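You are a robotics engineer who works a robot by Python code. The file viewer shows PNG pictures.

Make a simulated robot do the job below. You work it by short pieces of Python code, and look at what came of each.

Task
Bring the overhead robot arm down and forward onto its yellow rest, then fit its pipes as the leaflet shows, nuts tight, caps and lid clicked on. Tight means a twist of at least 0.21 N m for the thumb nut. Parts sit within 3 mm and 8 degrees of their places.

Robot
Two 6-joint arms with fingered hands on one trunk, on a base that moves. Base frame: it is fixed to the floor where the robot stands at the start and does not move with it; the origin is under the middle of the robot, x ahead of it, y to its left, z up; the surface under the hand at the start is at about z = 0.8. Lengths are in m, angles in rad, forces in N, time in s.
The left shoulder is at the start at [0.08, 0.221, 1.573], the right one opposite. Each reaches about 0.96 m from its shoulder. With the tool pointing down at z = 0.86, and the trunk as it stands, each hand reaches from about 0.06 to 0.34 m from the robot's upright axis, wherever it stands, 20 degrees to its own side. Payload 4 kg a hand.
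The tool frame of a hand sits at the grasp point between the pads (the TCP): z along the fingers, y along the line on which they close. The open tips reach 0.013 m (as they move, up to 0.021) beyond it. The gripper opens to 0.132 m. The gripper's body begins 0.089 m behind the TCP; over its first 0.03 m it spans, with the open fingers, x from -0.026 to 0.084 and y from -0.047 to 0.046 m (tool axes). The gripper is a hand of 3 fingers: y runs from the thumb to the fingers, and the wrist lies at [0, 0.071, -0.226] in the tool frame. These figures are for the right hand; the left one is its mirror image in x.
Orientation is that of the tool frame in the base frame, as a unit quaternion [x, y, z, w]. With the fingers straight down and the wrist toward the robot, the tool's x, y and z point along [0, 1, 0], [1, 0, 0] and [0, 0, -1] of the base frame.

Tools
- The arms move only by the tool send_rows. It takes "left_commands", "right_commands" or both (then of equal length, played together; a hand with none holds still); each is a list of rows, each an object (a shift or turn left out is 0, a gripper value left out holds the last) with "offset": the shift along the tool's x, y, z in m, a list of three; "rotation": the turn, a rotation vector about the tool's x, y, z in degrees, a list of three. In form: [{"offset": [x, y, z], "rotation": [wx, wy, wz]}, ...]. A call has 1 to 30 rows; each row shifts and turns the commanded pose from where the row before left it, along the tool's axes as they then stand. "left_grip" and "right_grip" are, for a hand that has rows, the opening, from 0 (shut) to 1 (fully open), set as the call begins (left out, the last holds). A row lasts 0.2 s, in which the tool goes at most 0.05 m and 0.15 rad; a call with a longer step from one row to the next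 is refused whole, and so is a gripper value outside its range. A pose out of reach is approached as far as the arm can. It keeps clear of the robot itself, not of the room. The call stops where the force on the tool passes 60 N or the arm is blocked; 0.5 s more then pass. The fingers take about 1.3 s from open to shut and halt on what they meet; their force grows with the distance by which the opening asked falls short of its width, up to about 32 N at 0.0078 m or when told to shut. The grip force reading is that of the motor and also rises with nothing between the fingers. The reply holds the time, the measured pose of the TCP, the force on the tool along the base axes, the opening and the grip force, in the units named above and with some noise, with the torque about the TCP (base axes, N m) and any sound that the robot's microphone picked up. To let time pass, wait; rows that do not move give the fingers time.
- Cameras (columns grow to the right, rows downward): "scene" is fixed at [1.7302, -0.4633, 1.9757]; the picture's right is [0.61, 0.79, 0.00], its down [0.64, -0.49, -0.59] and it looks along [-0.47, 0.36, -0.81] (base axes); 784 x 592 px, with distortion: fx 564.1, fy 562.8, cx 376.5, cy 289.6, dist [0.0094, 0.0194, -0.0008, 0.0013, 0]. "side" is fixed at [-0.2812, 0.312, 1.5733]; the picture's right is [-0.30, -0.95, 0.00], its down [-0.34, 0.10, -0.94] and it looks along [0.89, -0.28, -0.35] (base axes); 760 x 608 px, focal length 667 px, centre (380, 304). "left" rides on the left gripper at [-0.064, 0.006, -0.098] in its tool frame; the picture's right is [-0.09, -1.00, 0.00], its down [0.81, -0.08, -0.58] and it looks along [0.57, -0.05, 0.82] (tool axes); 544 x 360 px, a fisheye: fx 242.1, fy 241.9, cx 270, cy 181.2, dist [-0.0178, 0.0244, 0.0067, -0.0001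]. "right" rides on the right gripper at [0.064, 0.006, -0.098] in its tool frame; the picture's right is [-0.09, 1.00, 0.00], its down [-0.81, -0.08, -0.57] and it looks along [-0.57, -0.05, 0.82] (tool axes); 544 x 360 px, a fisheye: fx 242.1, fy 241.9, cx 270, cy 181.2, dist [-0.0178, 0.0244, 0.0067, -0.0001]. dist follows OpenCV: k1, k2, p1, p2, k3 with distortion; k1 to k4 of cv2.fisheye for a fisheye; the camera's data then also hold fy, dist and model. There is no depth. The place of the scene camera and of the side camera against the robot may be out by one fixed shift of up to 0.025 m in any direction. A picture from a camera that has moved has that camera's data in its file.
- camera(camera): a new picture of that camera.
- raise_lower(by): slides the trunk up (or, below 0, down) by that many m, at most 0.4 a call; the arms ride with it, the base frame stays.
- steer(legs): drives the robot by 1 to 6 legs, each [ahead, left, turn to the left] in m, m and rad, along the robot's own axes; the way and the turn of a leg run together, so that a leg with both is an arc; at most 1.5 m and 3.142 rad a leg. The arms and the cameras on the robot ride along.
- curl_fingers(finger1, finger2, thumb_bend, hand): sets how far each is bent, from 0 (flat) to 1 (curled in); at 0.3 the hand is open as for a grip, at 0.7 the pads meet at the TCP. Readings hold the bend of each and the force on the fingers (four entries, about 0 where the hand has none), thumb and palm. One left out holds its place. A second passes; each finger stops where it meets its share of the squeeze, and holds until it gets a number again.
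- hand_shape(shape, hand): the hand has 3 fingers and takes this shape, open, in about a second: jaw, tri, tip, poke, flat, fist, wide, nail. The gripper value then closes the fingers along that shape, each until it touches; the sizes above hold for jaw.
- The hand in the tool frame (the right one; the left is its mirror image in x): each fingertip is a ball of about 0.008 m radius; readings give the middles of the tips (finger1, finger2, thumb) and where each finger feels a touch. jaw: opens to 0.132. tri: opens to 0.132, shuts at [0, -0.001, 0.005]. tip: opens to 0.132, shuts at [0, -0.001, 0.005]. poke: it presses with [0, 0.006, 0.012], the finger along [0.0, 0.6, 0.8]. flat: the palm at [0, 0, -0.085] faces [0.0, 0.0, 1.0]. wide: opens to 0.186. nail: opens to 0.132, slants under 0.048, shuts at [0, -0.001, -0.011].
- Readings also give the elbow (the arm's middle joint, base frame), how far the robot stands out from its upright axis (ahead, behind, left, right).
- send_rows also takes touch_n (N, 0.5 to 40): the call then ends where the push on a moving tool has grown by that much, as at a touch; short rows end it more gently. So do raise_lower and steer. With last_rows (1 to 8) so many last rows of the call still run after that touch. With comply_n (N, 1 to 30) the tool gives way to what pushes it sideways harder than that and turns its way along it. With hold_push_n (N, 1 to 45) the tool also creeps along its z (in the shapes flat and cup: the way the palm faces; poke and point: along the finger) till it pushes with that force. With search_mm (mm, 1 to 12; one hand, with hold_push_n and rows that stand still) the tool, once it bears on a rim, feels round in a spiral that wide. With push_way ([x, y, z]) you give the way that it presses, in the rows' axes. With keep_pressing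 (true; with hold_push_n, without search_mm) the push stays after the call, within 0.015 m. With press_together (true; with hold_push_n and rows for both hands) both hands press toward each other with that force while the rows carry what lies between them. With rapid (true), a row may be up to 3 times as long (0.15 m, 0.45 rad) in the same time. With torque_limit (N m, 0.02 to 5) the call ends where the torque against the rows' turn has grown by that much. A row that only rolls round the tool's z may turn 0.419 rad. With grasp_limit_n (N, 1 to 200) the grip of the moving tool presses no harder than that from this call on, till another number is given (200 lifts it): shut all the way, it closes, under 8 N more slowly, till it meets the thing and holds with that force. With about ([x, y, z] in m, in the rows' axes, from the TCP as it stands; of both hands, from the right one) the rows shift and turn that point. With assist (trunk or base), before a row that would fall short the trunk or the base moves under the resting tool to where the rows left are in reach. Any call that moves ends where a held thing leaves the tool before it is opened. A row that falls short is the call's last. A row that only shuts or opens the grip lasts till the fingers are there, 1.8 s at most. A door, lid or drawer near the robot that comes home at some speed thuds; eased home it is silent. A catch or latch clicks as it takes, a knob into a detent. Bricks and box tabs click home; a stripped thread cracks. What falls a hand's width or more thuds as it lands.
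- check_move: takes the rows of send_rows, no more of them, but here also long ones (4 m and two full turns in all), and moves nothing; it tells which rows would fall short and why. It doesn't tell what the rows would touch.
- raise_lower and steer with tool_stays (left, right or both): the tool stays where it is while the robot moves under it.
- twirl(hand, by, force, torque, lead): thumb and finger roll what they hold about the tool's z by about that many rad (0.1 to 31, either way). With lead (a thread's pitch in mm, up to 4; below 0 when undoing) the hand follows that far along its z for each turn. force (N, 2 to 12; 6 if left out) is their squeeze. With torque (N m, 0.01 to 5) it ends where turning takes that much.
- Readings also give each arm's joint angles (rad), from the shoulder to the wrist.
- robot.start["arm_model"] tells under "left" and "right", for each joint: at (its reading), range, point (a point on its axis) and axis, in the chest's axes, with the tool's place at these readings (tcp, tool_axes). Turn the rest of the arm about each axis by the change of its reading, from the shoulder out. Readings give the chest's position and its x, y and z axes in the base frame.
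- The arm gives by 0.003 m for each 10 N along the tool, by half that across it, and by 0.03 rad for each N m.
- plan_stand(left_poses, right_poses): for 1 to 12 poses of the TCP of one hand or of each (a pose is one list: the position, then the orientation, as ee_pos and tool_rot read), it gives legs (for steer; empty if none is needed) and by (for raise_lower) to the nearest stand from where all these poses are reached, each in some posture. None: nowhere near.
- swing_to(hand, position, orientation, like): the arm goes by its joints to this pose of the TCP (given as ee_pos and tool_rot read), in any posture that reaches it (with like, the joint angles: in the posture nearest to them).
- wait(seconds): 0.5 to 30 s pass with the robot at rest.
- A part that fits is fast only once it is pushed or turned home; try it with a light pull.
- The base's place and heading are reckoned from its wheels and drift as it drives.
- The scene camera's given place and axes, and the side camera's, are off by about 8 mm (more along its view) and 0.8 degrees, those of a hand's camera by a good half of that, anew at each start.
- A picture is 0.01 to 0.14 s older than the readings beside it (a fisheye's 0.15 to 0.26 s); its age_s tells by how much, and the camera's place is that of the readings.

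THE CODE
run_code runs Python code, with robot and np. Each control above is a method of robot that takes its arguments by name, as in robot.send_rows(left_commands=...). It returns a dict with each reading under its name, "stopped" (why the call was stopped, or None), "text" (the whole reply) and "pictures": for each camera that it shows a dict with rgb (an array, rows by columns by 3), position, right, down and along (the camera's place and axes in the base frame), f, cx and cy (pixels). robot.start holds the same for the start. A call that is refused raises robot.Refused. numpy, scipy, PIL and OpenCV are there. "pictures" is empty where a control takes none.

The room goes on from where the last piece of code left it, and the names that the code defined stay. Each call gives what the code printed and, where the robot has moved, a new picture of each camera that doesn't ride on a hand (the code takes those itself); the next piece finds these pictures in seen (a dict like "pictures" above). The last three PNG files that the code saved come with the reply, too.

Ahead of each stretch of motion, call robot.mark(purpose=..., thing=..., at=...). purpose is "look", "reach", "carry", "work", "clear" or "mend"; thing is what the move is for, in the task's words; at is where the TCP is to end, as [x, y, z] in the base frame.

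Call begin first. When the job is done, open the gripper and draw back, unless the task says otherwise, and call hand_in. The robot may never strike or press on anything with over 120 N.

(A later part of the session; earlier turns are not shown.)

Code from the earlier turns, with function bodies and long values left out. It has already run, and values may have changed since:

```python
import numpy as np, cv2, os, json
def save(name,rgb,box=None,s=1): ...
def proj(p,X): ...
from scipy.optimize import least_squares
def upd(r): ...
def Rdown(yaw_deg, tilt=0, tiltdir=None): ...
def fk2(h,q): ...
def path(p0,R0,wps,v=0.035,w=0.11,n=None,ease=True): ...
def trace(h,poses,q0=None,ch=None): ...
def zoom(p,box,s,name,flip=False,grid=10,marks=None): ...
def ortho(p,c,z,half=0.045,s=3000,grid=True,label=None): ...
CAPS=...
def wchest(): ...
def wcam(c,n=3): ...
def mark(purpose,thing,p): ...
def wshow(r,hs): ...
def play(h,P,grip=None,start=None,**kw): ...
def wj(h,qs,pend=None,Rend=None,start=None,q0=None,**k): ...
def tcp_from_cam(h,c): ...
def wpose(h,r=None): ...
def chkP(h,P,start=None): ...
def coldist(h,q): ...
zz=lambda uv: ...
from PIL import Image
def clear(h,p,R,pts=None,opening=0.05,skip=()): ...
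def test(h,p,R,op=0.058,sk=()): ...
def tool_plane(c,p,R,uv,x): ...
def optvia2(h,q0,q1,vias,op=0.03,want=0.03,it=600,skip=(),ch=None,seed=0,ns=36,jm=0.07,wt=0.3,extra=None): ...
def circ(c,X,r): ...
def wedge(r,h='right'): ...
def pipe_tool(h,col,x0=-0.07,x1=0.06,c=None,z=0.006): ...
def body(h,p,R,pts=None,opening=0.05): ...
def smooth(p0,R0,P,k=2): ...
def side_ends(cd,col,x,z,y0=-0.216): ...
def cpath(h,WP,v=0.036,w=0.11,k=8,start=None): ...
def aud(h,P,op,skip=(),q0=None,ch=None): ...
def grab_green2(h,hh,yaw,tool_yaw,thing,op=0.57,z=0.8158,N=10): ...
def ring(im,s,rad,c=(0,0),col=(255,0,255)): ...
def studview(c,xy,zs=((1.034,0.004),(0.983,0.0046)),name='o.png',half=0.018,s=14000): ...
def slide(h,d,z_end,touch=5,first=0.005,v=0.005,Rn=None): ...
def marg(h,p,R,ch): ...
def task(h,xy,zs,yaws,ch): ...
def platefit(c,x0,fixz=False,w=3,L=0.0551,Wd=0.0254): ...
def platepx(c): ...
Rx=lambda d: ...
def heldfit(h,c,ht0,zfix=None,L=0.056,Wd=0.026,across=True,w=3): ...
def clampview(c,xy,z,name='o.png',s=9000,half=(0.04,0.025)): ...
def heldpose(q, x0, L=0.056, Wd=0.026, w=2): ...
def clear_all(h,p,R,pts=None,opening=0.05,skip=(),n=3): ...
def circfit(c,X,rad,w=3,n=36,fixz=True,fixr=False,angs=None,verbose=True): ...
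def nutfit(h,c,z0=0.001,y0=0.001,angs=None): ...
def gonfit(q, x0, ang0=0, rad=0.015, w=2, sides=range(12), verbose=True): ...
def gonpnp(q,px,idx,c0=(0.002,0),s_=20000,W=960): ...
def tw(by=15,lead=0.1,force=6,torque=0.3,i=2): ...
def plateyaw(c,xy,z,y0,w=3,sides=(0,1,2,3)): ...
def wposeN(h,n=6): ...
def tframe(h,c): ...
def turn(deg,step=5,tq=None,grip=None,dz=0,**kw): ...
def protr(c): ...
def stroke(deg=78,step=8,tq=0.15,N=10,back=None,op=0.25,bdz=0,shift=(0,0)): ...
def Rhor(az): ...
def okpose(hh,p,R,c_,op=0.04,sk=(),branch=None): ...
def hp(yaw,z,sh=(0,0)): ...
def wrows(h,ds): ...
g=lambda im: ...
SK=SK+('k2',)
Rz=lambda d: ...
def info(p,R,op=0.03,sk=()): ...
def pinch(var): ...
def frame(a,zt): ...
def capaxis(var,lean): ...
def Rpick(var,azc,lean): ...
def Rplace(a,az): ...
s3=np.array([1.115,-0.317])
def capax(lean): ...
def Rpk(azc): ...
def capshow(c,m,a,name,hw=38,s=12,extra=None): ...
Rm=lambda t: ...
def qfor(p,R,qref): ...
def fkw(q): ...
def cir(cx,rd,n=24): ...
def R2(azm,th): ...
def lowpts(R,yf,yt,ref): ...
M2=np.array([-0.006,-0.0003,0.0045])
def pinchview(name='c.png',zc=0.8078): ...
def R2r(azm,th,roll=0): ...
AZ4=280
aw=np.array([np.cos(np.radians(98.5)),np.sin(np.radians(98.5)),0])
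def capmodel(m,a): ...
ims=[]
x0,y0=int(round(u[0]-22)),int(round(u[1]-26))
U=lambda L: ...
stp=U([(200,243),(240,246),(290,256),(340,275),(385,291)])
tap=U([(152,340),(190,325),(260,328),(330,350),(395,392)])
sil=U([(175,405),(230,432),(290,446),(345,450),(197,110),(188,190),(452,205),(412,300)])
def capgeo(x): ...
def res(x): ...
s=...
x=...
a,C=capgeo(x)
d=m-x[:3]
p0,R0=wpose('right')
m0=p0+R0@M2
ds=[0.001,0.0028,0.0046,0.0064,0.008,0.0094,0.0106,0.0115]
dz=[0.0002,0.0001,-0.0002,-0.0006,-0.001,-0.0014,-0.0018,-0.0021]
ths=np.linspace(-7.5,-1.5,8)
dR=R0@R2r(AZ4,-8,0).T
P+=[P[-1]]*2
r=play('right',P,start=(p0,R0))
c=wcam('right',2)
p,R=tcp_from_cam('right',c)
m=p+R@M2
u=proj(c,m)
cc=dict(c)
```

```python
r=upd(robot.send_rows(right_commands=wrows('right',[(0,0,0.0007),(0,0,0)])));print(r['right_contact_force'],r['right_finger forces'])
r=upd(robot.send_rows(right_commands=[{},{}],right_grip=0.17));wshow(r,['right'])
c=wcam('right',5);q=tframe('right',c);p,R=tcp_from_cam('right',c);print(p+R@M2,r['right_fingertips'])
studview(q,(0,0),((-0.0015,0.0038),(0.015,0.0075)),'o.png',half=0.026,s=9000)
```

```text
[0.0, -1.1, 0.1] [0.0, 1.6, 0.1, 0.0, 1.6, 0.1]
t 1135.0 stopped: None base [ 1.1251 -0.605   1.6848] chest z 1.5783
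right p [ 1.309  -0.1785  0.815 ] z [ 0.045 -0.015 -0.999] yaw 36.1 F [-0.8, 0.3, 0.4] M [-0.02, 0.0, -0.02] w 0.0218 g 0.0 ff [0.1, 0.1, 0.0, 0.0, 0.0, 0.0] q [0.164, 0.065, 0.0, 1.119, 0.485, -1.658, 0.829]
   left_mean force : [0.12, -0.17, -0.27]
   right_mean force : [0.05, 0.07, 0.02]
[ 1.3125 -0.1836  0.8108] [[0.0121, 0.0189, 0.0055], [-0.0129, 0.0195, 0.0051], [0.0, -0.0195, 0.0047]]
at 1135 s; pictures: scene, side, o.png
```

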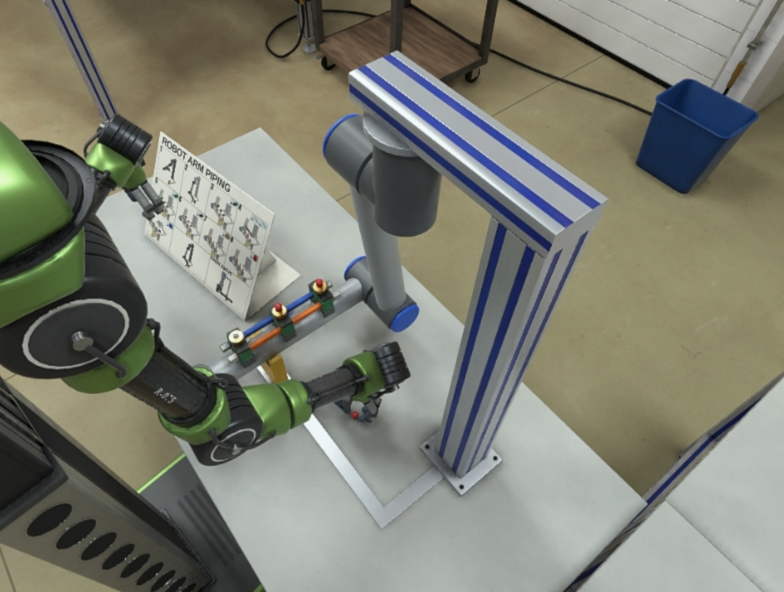

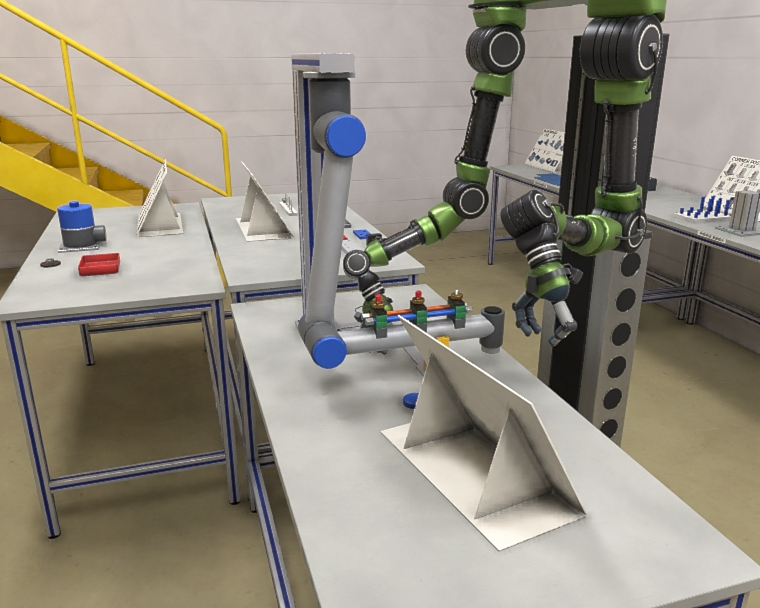

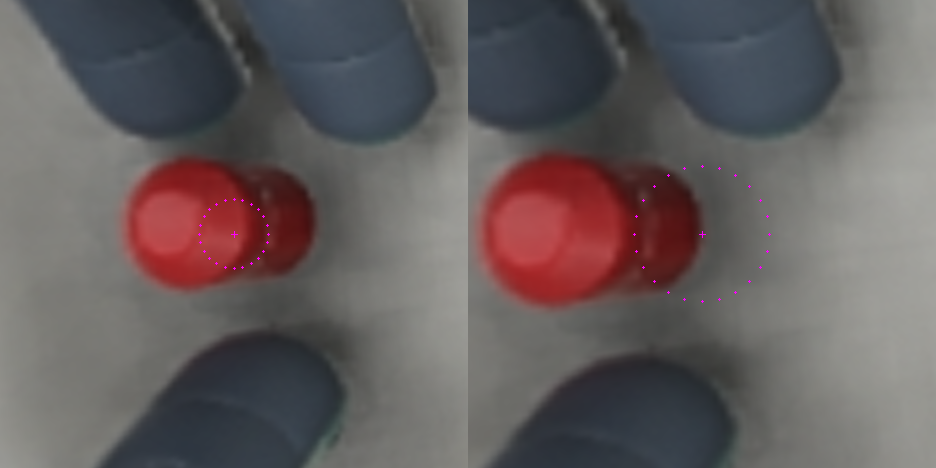

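```python
p0,R0=tcp_from_cam('right',c);cp=p0+R0@np.array([-0.0075,0.001,0.005]);Rg=Rdown(37)@Rx(-1.5)
t=np.r_[cp[:2],0.8106]-Rg@np.array([0,0.002,0.005])
P=[(p0+(t-p0)*0.4+[0,0,0.0008],Rg),(t+[0,0,0.0006],Rg),(t,Rg),(t,Rg)]
mark('reach','red cap',t)
r=play('right',P,start=(p0,R0))
c=wcam('right',3);q=tframe('right',c)
studview(q,(0,0),((-0.0015,0.0038),(0.015,0.0075)),'o.png',half=0.026,s=9000)
```

```text
t 1136.0 stopped: None base [ 1.1251 -0.605   1.6848] chest z 1.5783
right p [ 1.312  -0.185   0.8165] z [ 0.017  0.013 -1.   ] yaw 36.9 F [-0.2, -0.5, -0.6] M [0.01, -0.01, 0.0] w 0.0221 g 0.1 ff [0.0, 0.1, 0.0, 0.0, 0.1, 0.1] q [0.192, 0.03, 0.0, 1.161, 0.492, -1.667, 0.775]
at 1136 s; pictures: scene, side, o.png
```

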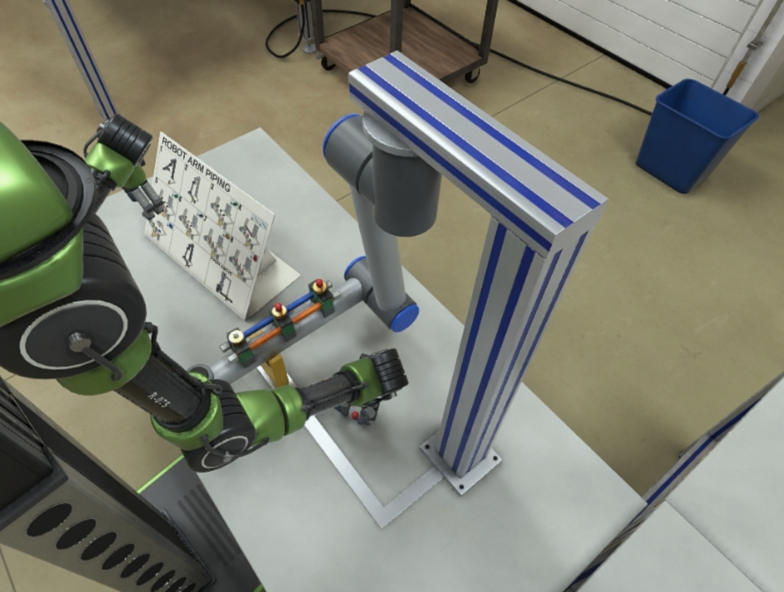

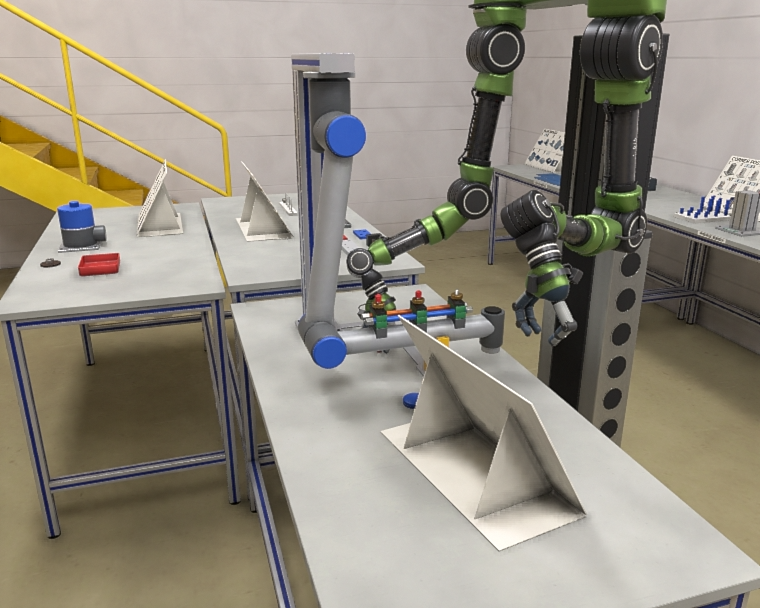

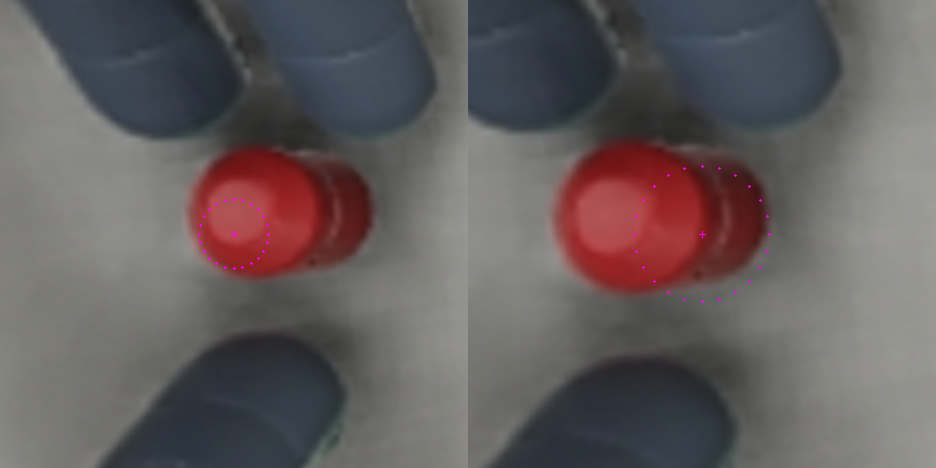

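```python
r=upd(robot.send_rows(right_commands=[{'offset':[-0.0002,0,0.0007]},{},{},{},{}],right_grip=0,grasp_limit_n=10));wshow(r,['right'])
c=wcam('right',3);q=tframe('right',c);print(r['right_fingertips'])
studview(q,(0,0),((-0.0015,0.004),(0.0145,0.0075)),'g.png',half=0.026,s=9000)
p0,R0=wpose('right');Rs=Rdown(262)@Rx(-2.5);ch=wchest();q0=np.array(r['right_joint angles'])
ph=np.r_[s3,1.0345]-Rs@np.array([0.002,-0.001,0.034])
qe=qfor(ph,Rs,np.array([-0.9,-0.3,0,2.2,-0.5,-1.6,-2.0]));qpre=qfor(ph+[0.05,0.015,0.022],Rdown(255),qe);q1=qfor(p0+[0,-0.005,0.03],R0,q0);print(q1.round(2),qpre.round(2),qe.round(2))
for t in np.linspace(0,1,9):
    qq=q1+(qpre-q1)*t;p,R=fkw(qq);print(round(t,2),p.round(3),R[:,2].round(2),clear('right',p,R,fk2('right',qq)[2]@ch[1].T+ch[0],0.008),round(coldist('right',qq),3))
```

```text
t 1138.2 stopped: None base [ 1.1251 -0.605   1.6848] chest z 1.5783
right p [ 1.3112 -0.1862  0.8146] z [ 0.016  0.012 -1.   ] yaw 37.0 F [0.7, -1.2, 0.2] M [-0.01, 0.0, -0.03] w 0.0059 g 9.8 ff [5.9, 3.3, 0.0, 0.0, 8.3, 0.1] q [0.19, 0.031, 0.0, 1.155, 0.492, -1.663, 0.773]
   left_mean force : [-0.1, -0.34, 0.25]
   right_mean force : [0.09, -0.03, 0.17]
   right_touch : [[0.0069, 0.0066, 0.0043], [-0.006, 0.0065, 0.0056], [0.0, -0.004, 0.004]]
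[[0.0127, 0.0091, 0.0047], [-0.0118, 0.0064, 0.0038], [0.0003, -0.0103, 0.0034]]
[ 0.19 -0.01  0.    1.3   0.5  -1.76  0.82] [-0.85 -0.36  0.    2.34 -0.65 -1.68 -2.09] [-0.96 -0.28  0.    2.23 -0.61 -1.66 -2.07]
0.0 [ 1.311 -0.19   0.846] [ 0.02  0.01 -1.  ] (0.076, 'wrist-post') 0.2
0.12 [ 1.277 -0.161  0.867] [-0.04  0.25 -0.97] (0.063, 'cam-c1') 0.184
0.25 [ 1.231 -0.149  0.897] [-0.19  0.38 -0.9 ] (0.028, 'cam-p2') 0.169
0.38 [ 1.184 -0.158  0.929] [-0.36  0.38 -0.85] (0.014, 'cam-p2') 0.158
0.5 [ 1.146 -0.185  0.961] [-0.48  0.28 -0.83] (-0.0, 'fing-fore') 0.15
0.62 [ 1.125 -0.221  0.991] [-0.5   0.13 -0.86] (-0.016, 'fing-u2') 0.148
0.75 [ 1.123 -0.257  1.02 ] [-0.4  -0.   -0.92] (0.012, 'fing-orange') 0.152
0.88 [ 1.138 -0.285  1.052] [-0.22 -0.05 -0.97] (0.018, 'fing-n3') 0.162
1.0 [ 1.163 -0.301  1.091] [ 0. -0. -1.] (0.052, 'fing-s3') 0.177
at 1138 s; pictures: scene, side, g.png
```

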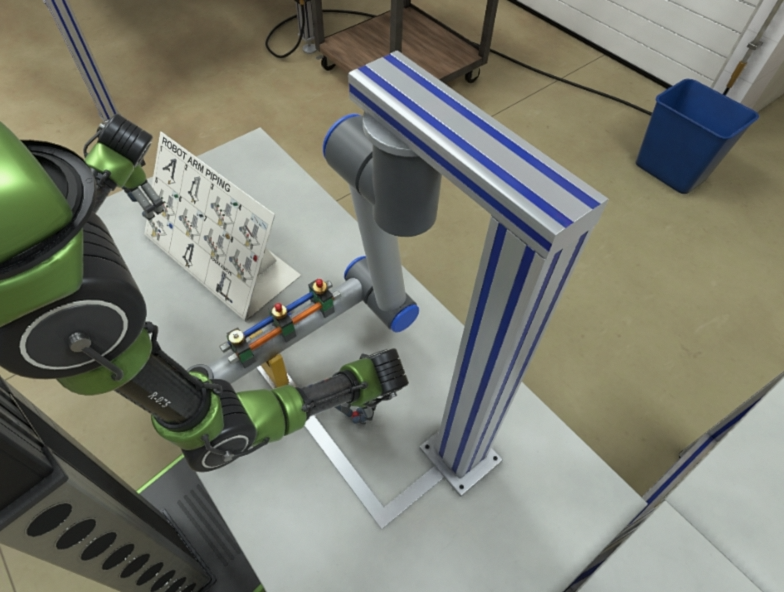

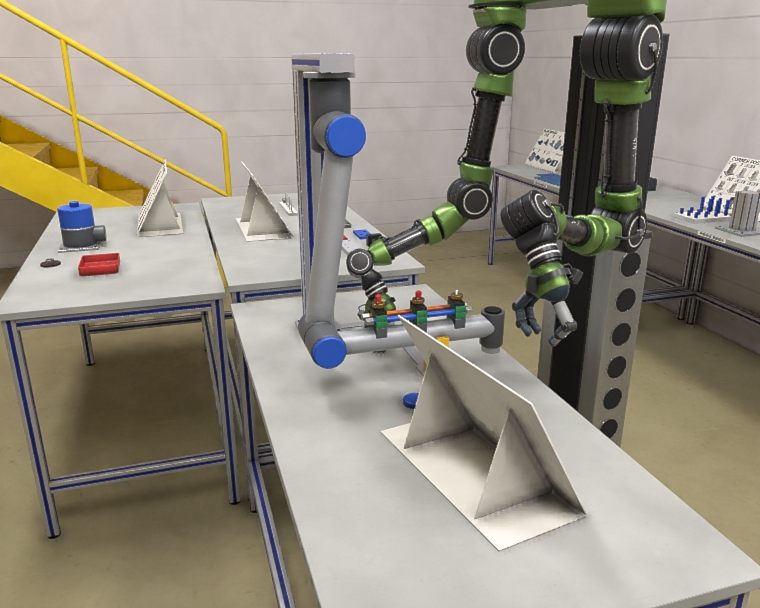

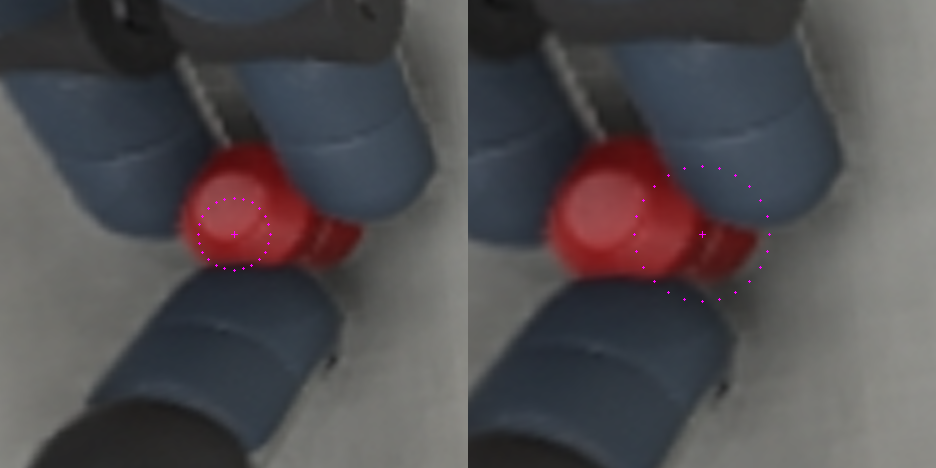

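```python
def via(t,d):
    qq=q1+(qpre-q1)*t;p,R=fkw(qq);return qfor(p+d,R,qq)
qa=via(0.33,[0.10,-0.05,0.0]);qb=via(0.68,[0.125,-0.03,0.03]);print(qa.round(2),qb.round(2))
P=wj('right',[q1,qa,qb,qpre,qe],ph,Rs,start=(p0,R0),v=0.04,w=0.143)
aud('right',P,0.008);print(len(P),chkP('right',P,(p0,R0)))
for (p,R),t in list(zip(P,trace('right',P)))[::3]: print(p.round(3),R[:,2].round(2),t[0].round(2))
```

```text
[ 0.16 -0.29  0.    1.79  0.05 -1.74 -0.46] [-0.11 -0.46  0.    2.26 -0.24 -1.63 -1.56]
right 32 clear [73, 82, 89, 95, 101, 98, 96, 96, 99, 104, 112, 117, 114, 106, 99, 94, 92, 93, 91, 91, 92, 93, 92, 89, 86, 83, 80, 72, 61, 44, 27, 22] (0.022, 'fing-s3') ikerr 0.0 jm 0.23 col 0.084 dq 0.17 qend [-0.96 -0.28  0.    2.23 -0.61 -1.66 -2.07]
32 True
[ 1.311 -0.188  0.834] [ 0.01  0.   -1.  ] [ 0.21  0.    0.    1.25  0.49 -1.73  0.8 ]
[ 1.316 -0.177  0.875] [-0.01  0.25 -0.97] [ 0.21 -0.14  0.    1.54  0.38 -1.76  0.5 ]
[ 1.313 -0.18   0.889] [-0.11  0.38 -0.92] [ 0.2  -0.2   0.    1.64  0.23 -1.75  0.1 ]
[ 1.304 -0.193  0.906] [-0.25  0.41 -0.88] [ 0.19 -0.27  0.    1.74  0.1  -1.74 -0.31]
[ 1.29  -0.21   0.941] [-0.38  0.37 -0.84] [ 0.17 -0.34  0.    1.89 -0.01 -1.72 -0.69]
[ 1.269 -0.228  0.983] [-0.49  0.3  -0.82] [ 0.1  -0.41  0.    2.06 -0.08 -1.68 -1.04]
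[ 1.252 -0.251  1.018] [-0.52  0.17 -0.84] [ 0.01 -0.46  0.    2.2  -0.16 -1.63 -1.35]
[ 1.246 -0.272  1.038] [-0.43  0.02 -0.9 ] [-0.13 -0.48  0.    2.28 -0.27 -1.62 -1.64]
[ 1.238 -0.284  1.051] [-0.23 -0.07 -0.97] [-0.35 -0.46  0.    2.32 -0.44 -1.64 -1.85]
[ 1.209 -0.291  1.074] [-0.03 -0.05 -1.  ] [-0.64 -0.42  0.    2.34 -0.6  -1.67 -2.03]
[ 1.125 -0.312  1.075] [-0.01 -0.03 -1.  ] [-0.94 -0.32  0.    2.27 -0.62 -1.67 -2.07]
at 1138 s; pictures: scene, side
```

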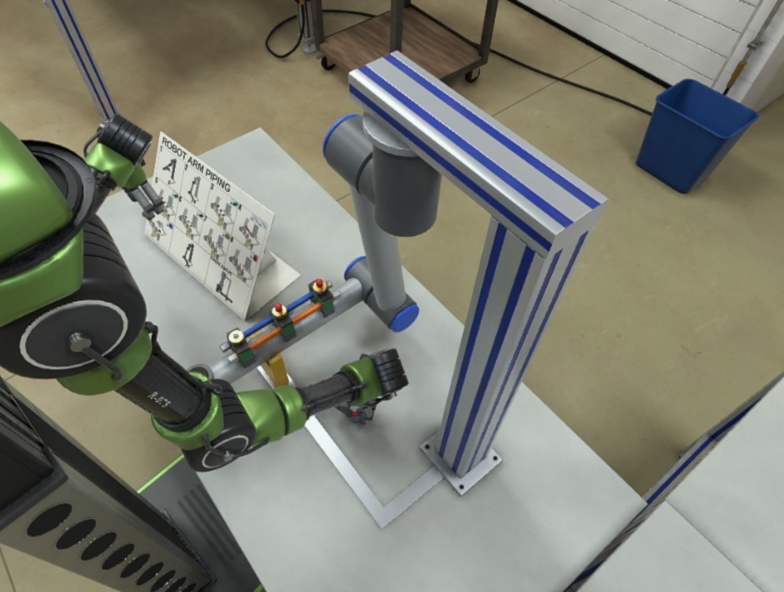

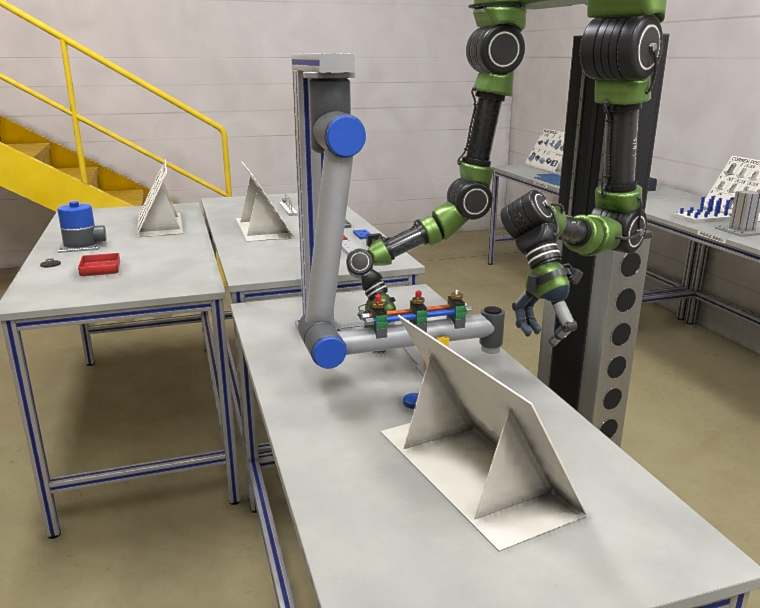

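```python
qa=via(0.33,[0.095,-0.025,0.0]);qb=via(0.68,[0.105,-0.005,0.03])
P=wj('right',[q1,qa,qb,qpre,qe],ph,Rs,start=(p0,R0),v=0.04,w=0.143)
P=[(p0+[0,0,0.004],R0)]+P+[P[-1]]*2
aud('right',P,0.008);print(len(P));assert chkP('right',P,(p0,R0))
assert min(coldist('right',t[0]) for t in trace('right',P))>0.09
mark('carry','red cap',ph-[0,0,0.03])
k=len(P)-7
r=play('right',P[:k],start=(p0,R0));assert not r['stopped']
r=play('right',P[k:],start=P[k-1])
c=wcam('right',6);q=tframe('right',c);print(r['right_fingertips'])
studview(q,(0,0),((-0.0015,0.004),(0.0145,0.0075)),'t.png',half=0.026,s=9000)
studview(c,s3,((1.0345,0.004),(1.0205,0.0147)),'o.png',half=0.022,s=11000)
```

```text
right 35 clear [74, 74, 80, 86, 90, 95, 99, 97, 95, 95, 97, 102, 108, 114, 102, 92, 83, 77, 74, 72, 69, 68, 69, 72, 75, 78, 78, 73, 68, 61, 43, 27, 22, 22, 22] (0.022, 'fing-s3') ikerr 0.0 jm 0.23 col 0.102 dq 0.16 qend [-0.96 -0.28  0.    2.23 -0.61 -1.66 -2.07]
35
t 1144.7 stopped: None base [ 1.1251 -0.605   1.6848] chest z 1.5801
right p [ 1.2029 -0.2735  1.073 ] z [-0.117 -0.051 -0.992] yaw -124.5 F [-0.1, -0.1, 0.9] M [0.02, 0.02, -0.01] w 0.006 g 6.9 ff [5.2, 2.8, 0.1, 0.0, 4.7, 0.0] q [-0.578, -0.377, 0.0, 2.32, -0.552, -1.682, -1.955]
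   right_touch : [[0.0066, 0.0059, 0.0049], [-0.0075, 0.0059, 0.0051], [0.0, -0.0043, 0.0044]]
t 1146.4 stopped: None base [ 1.1251 -0.605   1.6848] chest z 1.5801
right p [ 1.114  -0.3163  1.0676] z [ 0.002 -0.044 -0.999] yaw -98.1 F [0.8, 0.3, -0.1] M [-0.02, -0.03, 0.01] w 0.0055 g 7.1 ff [5.5, 3.9, 0.0, 0.0, 5.4, 0.0] q [-0.977, -0.288, 0.0, 2.229, -0.618, -1.672, -2.061]
   left_mean force : [0.25, 0.28, -0.32]
   right_mean force : [-0.01, -0.09, 0.15]
   right_touch : [[0.0072, 0.0052, 0.0043], [-0.0076, 0.0063, 0.0061], [-0.0013, -0.0038, 0.0044]]
[[0.0127, 0.0091, 0.0047], [-0.0119, 0.008, 0.0037], [0.0003, -0.0103, 0.0034]]
at 1146 s; pictures: scene, side, t.png, o.png
```

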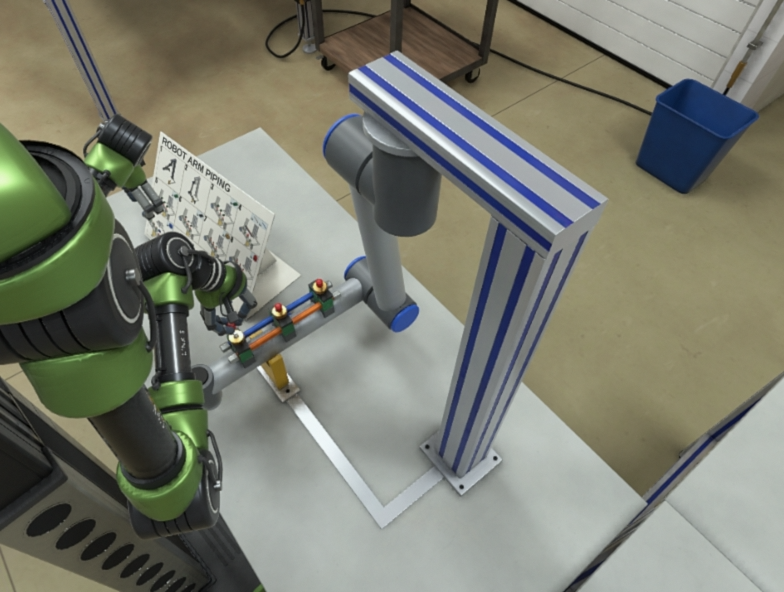

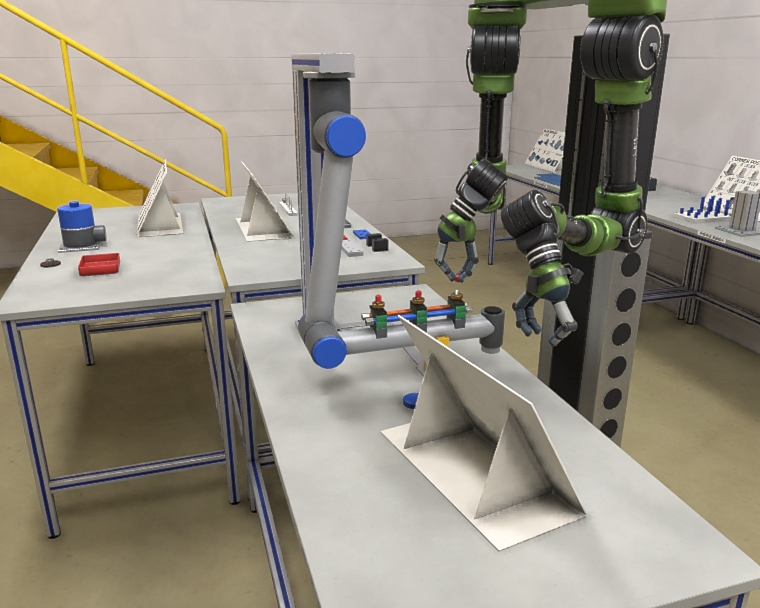

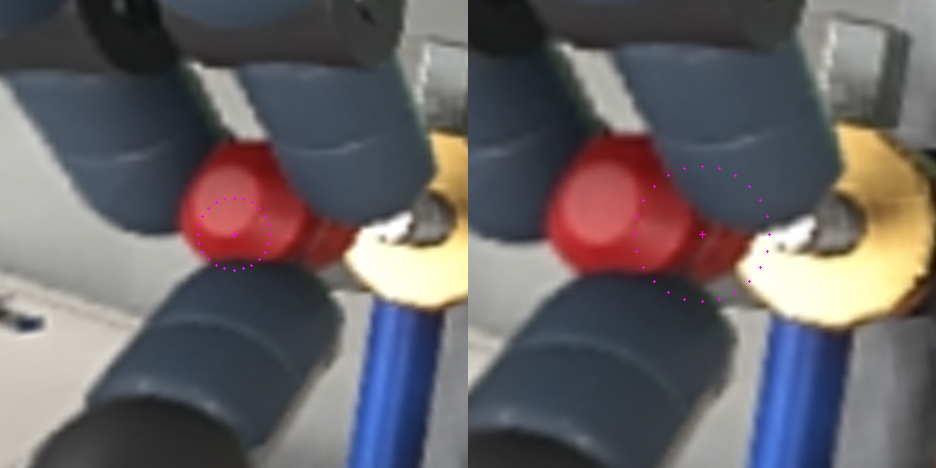

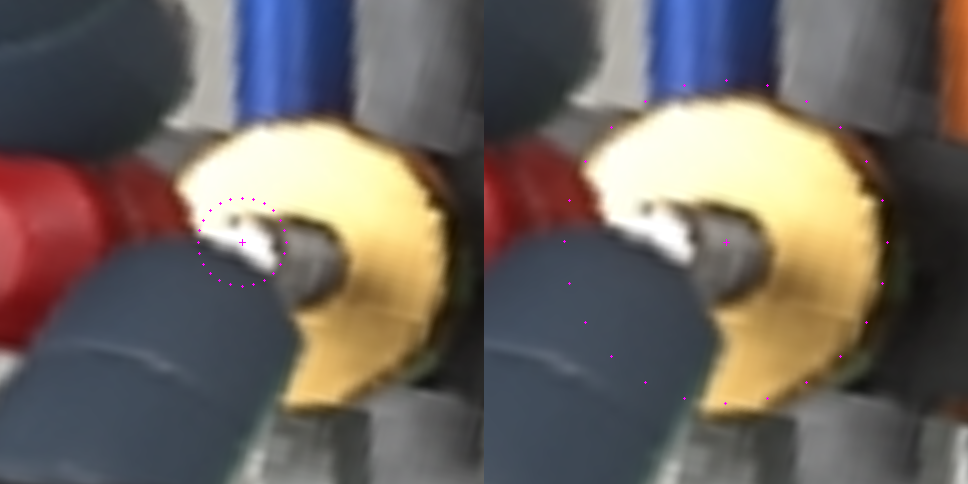

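```python
s3=np.array([1.1141,-0.3175]);hb=np.array([-0.001,0.0022,0.0138])
p0,R0=tcp_from_cam('right',c);Rs=Rdown(262)@Rx(-4)
t=np.r_[s3,1.0378]-Rs@hb
P=path(p0,R0,[(t+[0,0,0.006],Rs),(t,Rs)],v=0.007,ease=False);P+=[P[-1]]*2
r=play('right',P,start=(p0,R0),touch_n=3)
def mouthview(zn=1.0204):
    c=wcam('right',8);p,R=tcp_from_cam('right',c);m=p+R@hb;print(m)
    im1=ring(ring(ortho(c,m[:2],m[2],0.022,16000,grid=False),16000,0.0074),16000,0.004)
    im2=ring(ring(ortho(c,m[:2],zn,0.022,16000,grid=False),16000,0.0146),16000,0.0046)
    Image.fromarray(np.hstack([g(im1),g(im2)])).save('o.png');return c
c=mouthview()
```

```text
t 1147.6 stopped: None base [ 1.1251 -0.605   1.6848] chest z 1.5801
right p [ 1.1155 -0.3138  1.0523] z [-0.016 -0.067 -0.998] yaw -98.1 F [1.0, 0.1, -0.7] M [0.01, 0.03, 0.01] w 0.0055 g 6.7 ff [5.6, 3.8, 0.0, 0.1, 5.4, 0.1] q [-0.946, -0.302, 0.0, 2.196, -0.581, -1.618, -2.049]
   left_mean force : [0.1, -0.83, 0.02]
   right_mean force : [0.0, -0.16, 0.08]
   right_touch : [[0.0066, 0.0059, 0.0048], [-0.0071, 0.0065, 0.0052], [-0.0007, -0.0037, 0.0048]]
[ 1.114  -0.3167  1.0387]
at 1148 s; pictures: scene, side, o.png
```

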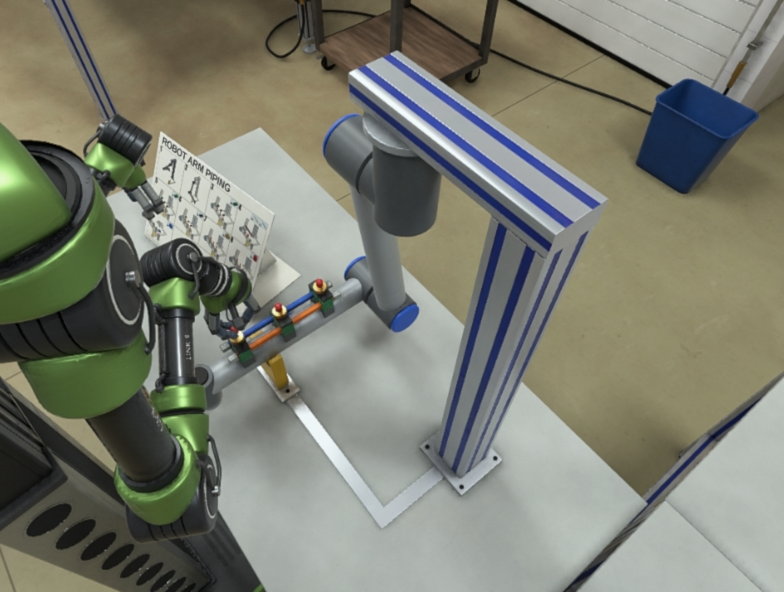

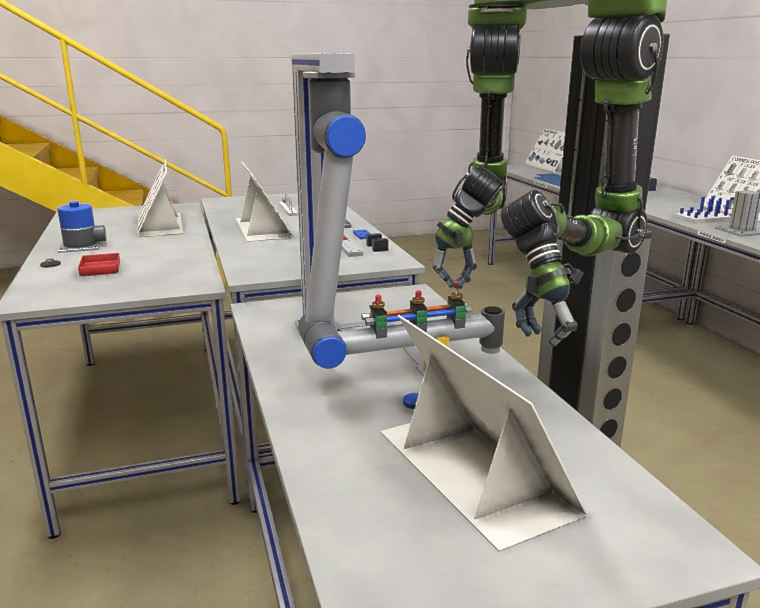

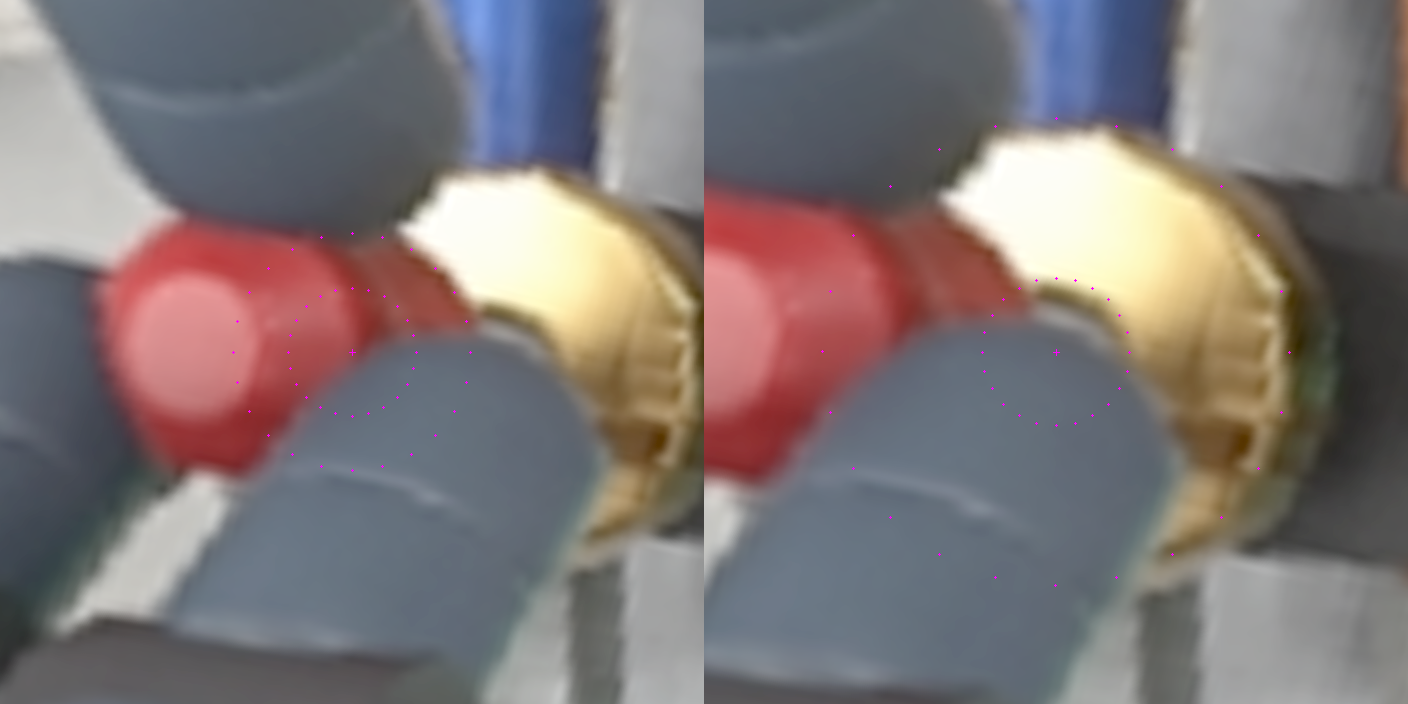

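```python
mark('work','red cap on the front stud',(1.115,-0.314,1.037))
ds=[(-0.0005,-0.0003,-0.0012),(0,0,-0.0016)]+[(0,0,-0.0017)]*8
r=upd(robot.send_rows(right_commands=wrows('right',ds),touch_n=2.5));wshow(r,['right'])
p,R=wpose('right');print(p+R@hb)
if (p+R@hb)[2]<1.0295:
    r=upd(robot.send_rows(right_commands=[{}]+wrows('right',[(0,0,-0.001)]*7),right_grip=0,grasp_limit_n=18,touch_n=12));wshow(r,['right'])
c=mouthview()
```

```text
t 1150.1 stopped: stopped in row 10 (right hand): the force on the tool changed by as much as was asked; the commanded pose now lies on the row's line, as far along as the tool got base [ 1.1251 -0.605   1.6848] chest z 1.58
right p [ 1.1145 -0.3143  1.0409] z [-0.016 -0.067 -0.998] yaw -98.0 F [1.0, 0.2, 0.7] M [-0.02, 0.02, 0.0] w 0.0056 g 8.9 ff [7.1, 4.7, 0.0, 0.0, 6.7, 0.0] q [-0.949, -0.305, 0.0, 2.164, -0.581, -1.59, -2.026]
   right_touch : [[0.0068, 0.0057, 0.0043], [-0.007, 0.0059, 0.0057], [-0.0011, -0.0043, 0.004]]
   stopped in row 10 (right hand) : the force on the tool changed by as much as was asked; the commanded pose now lies on the row's line, as far along as the tool got
[ 1.113  -0.3172  1.0273]
t 1152.0 stopped: None base [ 1.1251 -0.605   1.6848] chest z 1.5796
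right p [ 1.1136 -0.3139  1.037 ] z [-0.018 -0.065 -0.998] yaw -98.1 F [2.5, -1.7, 8.3] M [-0.1, 0.04, 0.02] w 0.0062 g 18.0 ff [15.0, 13.6, 0.0, 0.0, 16.1, 0.0] q [-0.944, -0.307, 0.0, 2.155, -0.578, -1.578, -2.025]
   right_touch : [[0.0066, 0.0065, 0.0054], [-0.0077, 0.0054, 0.0061], [-0.0011, -0.0039, 0.0028]]
   heard : snap
[ 1.112  -0.3168  1.0234]
at 1152 s; pictures: scene, side, o.png
```

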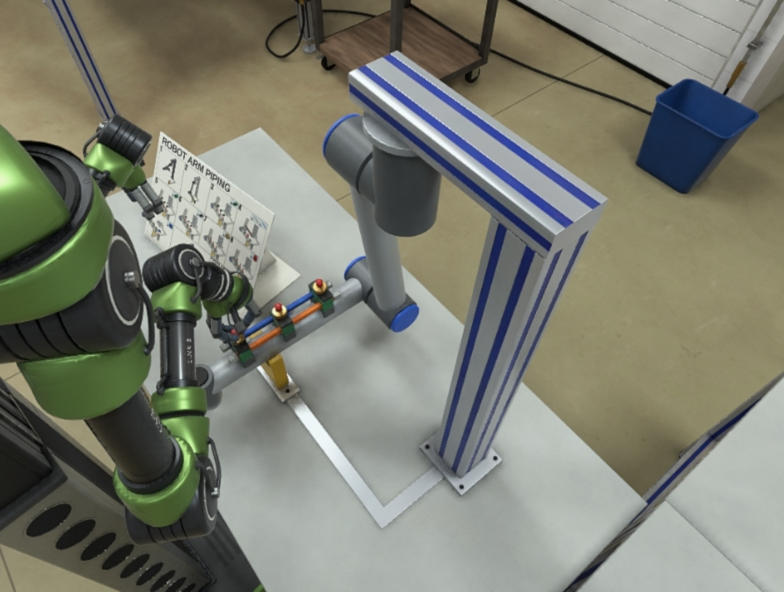

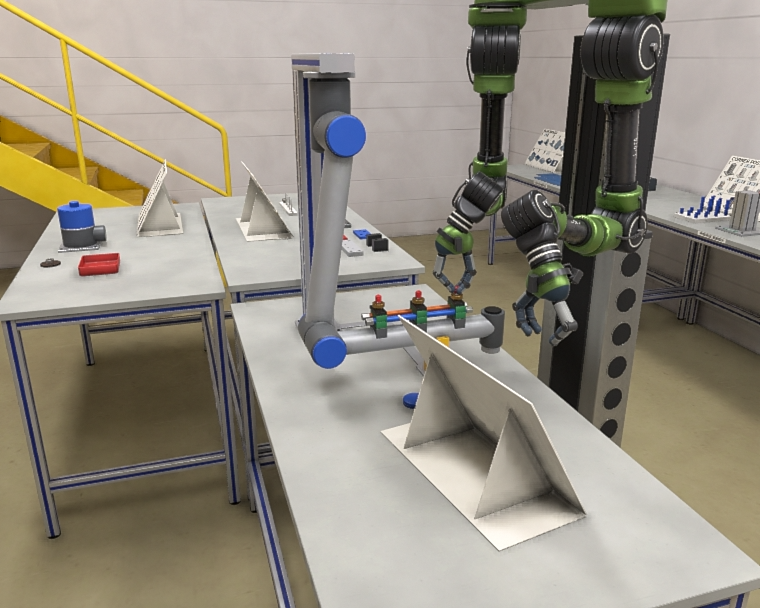

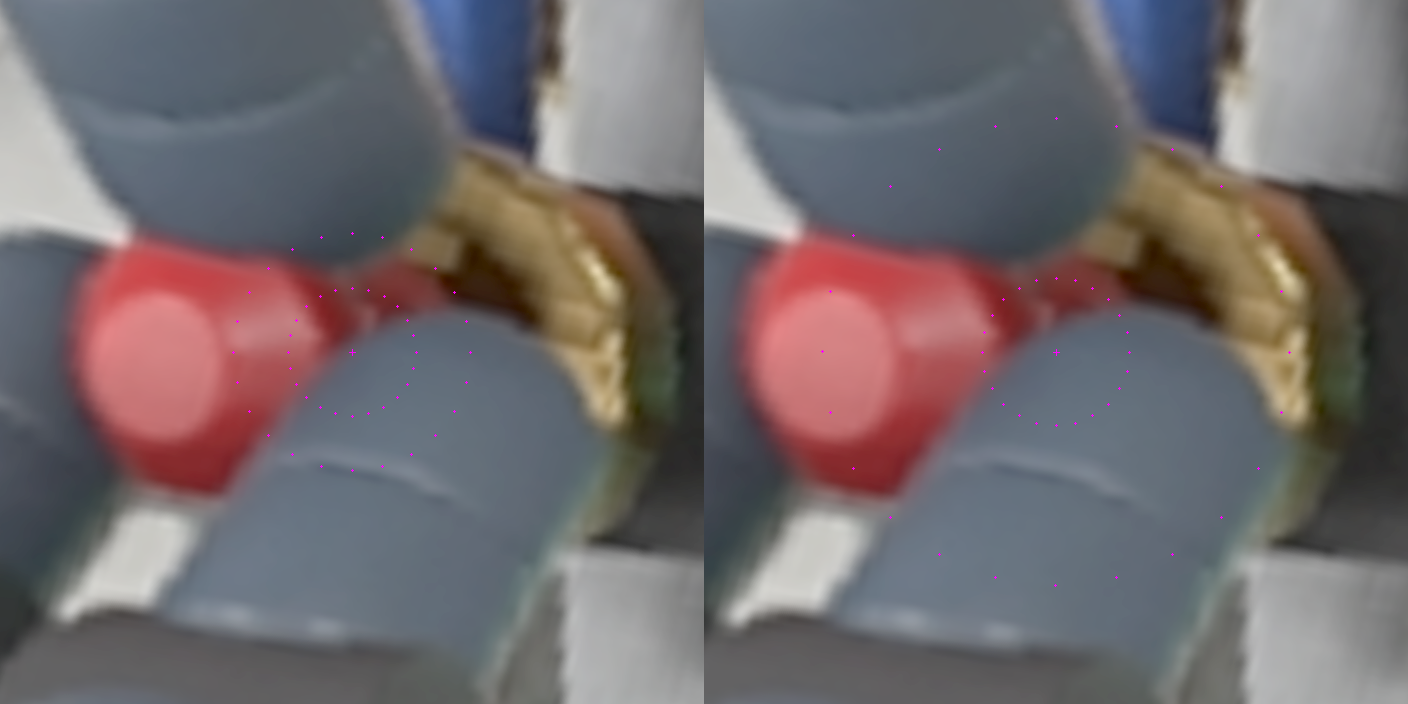

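```python
r=upd(robot.send_rows(right_commands=wrows('right',[(0.0001,0,0.0011)]*5+[(0,0,0)]*3)));wshow(r,['right'])
CAPS['k3']=(np.array([1.115,-0.317,1.028]),np.array([1.115,-0.317,1.034]),0.008);SK=SK+('k3',)
c=wcam('right',6);save('a.png',c['rgb'],s=2)
sc=wcam('scene',10);zoom(sc,(135,125,305,325),5,'b.png',grid=0)
cs=wcam('side',10);zoom(cs,(385,290,515,420),7,'c.png',grid=0)
```

```text
t 1153.7 stopped: None base [ 1.1251 -0.605   1.6848] chest z 1.5782
right p [ 1.1136 -0.3139  1.0374] z [-0.017 -0.065 -0.998] yaw -98.1 F [0.5, 0.9, -1.2] M [0.02, 0.09, 0.01] w 0.0059 g 17.6 ff [16.1, 15.1, 0.0, 0.0, 15.7, 0.0] q [-0.948, -0.309, 0.0, 2.159, -0.579, -1.583, -2.023]
   left_mean force : [0.15, -0.12, -0.07]
   right_mean force : [0.09, 1.48, -1.43]
   right_touch : [[0.0072, 0.0065, 0.0062], [-0.0066, 0.0055, 0.0073], [-0.0017, -0.0029, 0.0031]]
at 1154 s; pictures: scene, side, a.png, b.png, c.png
```

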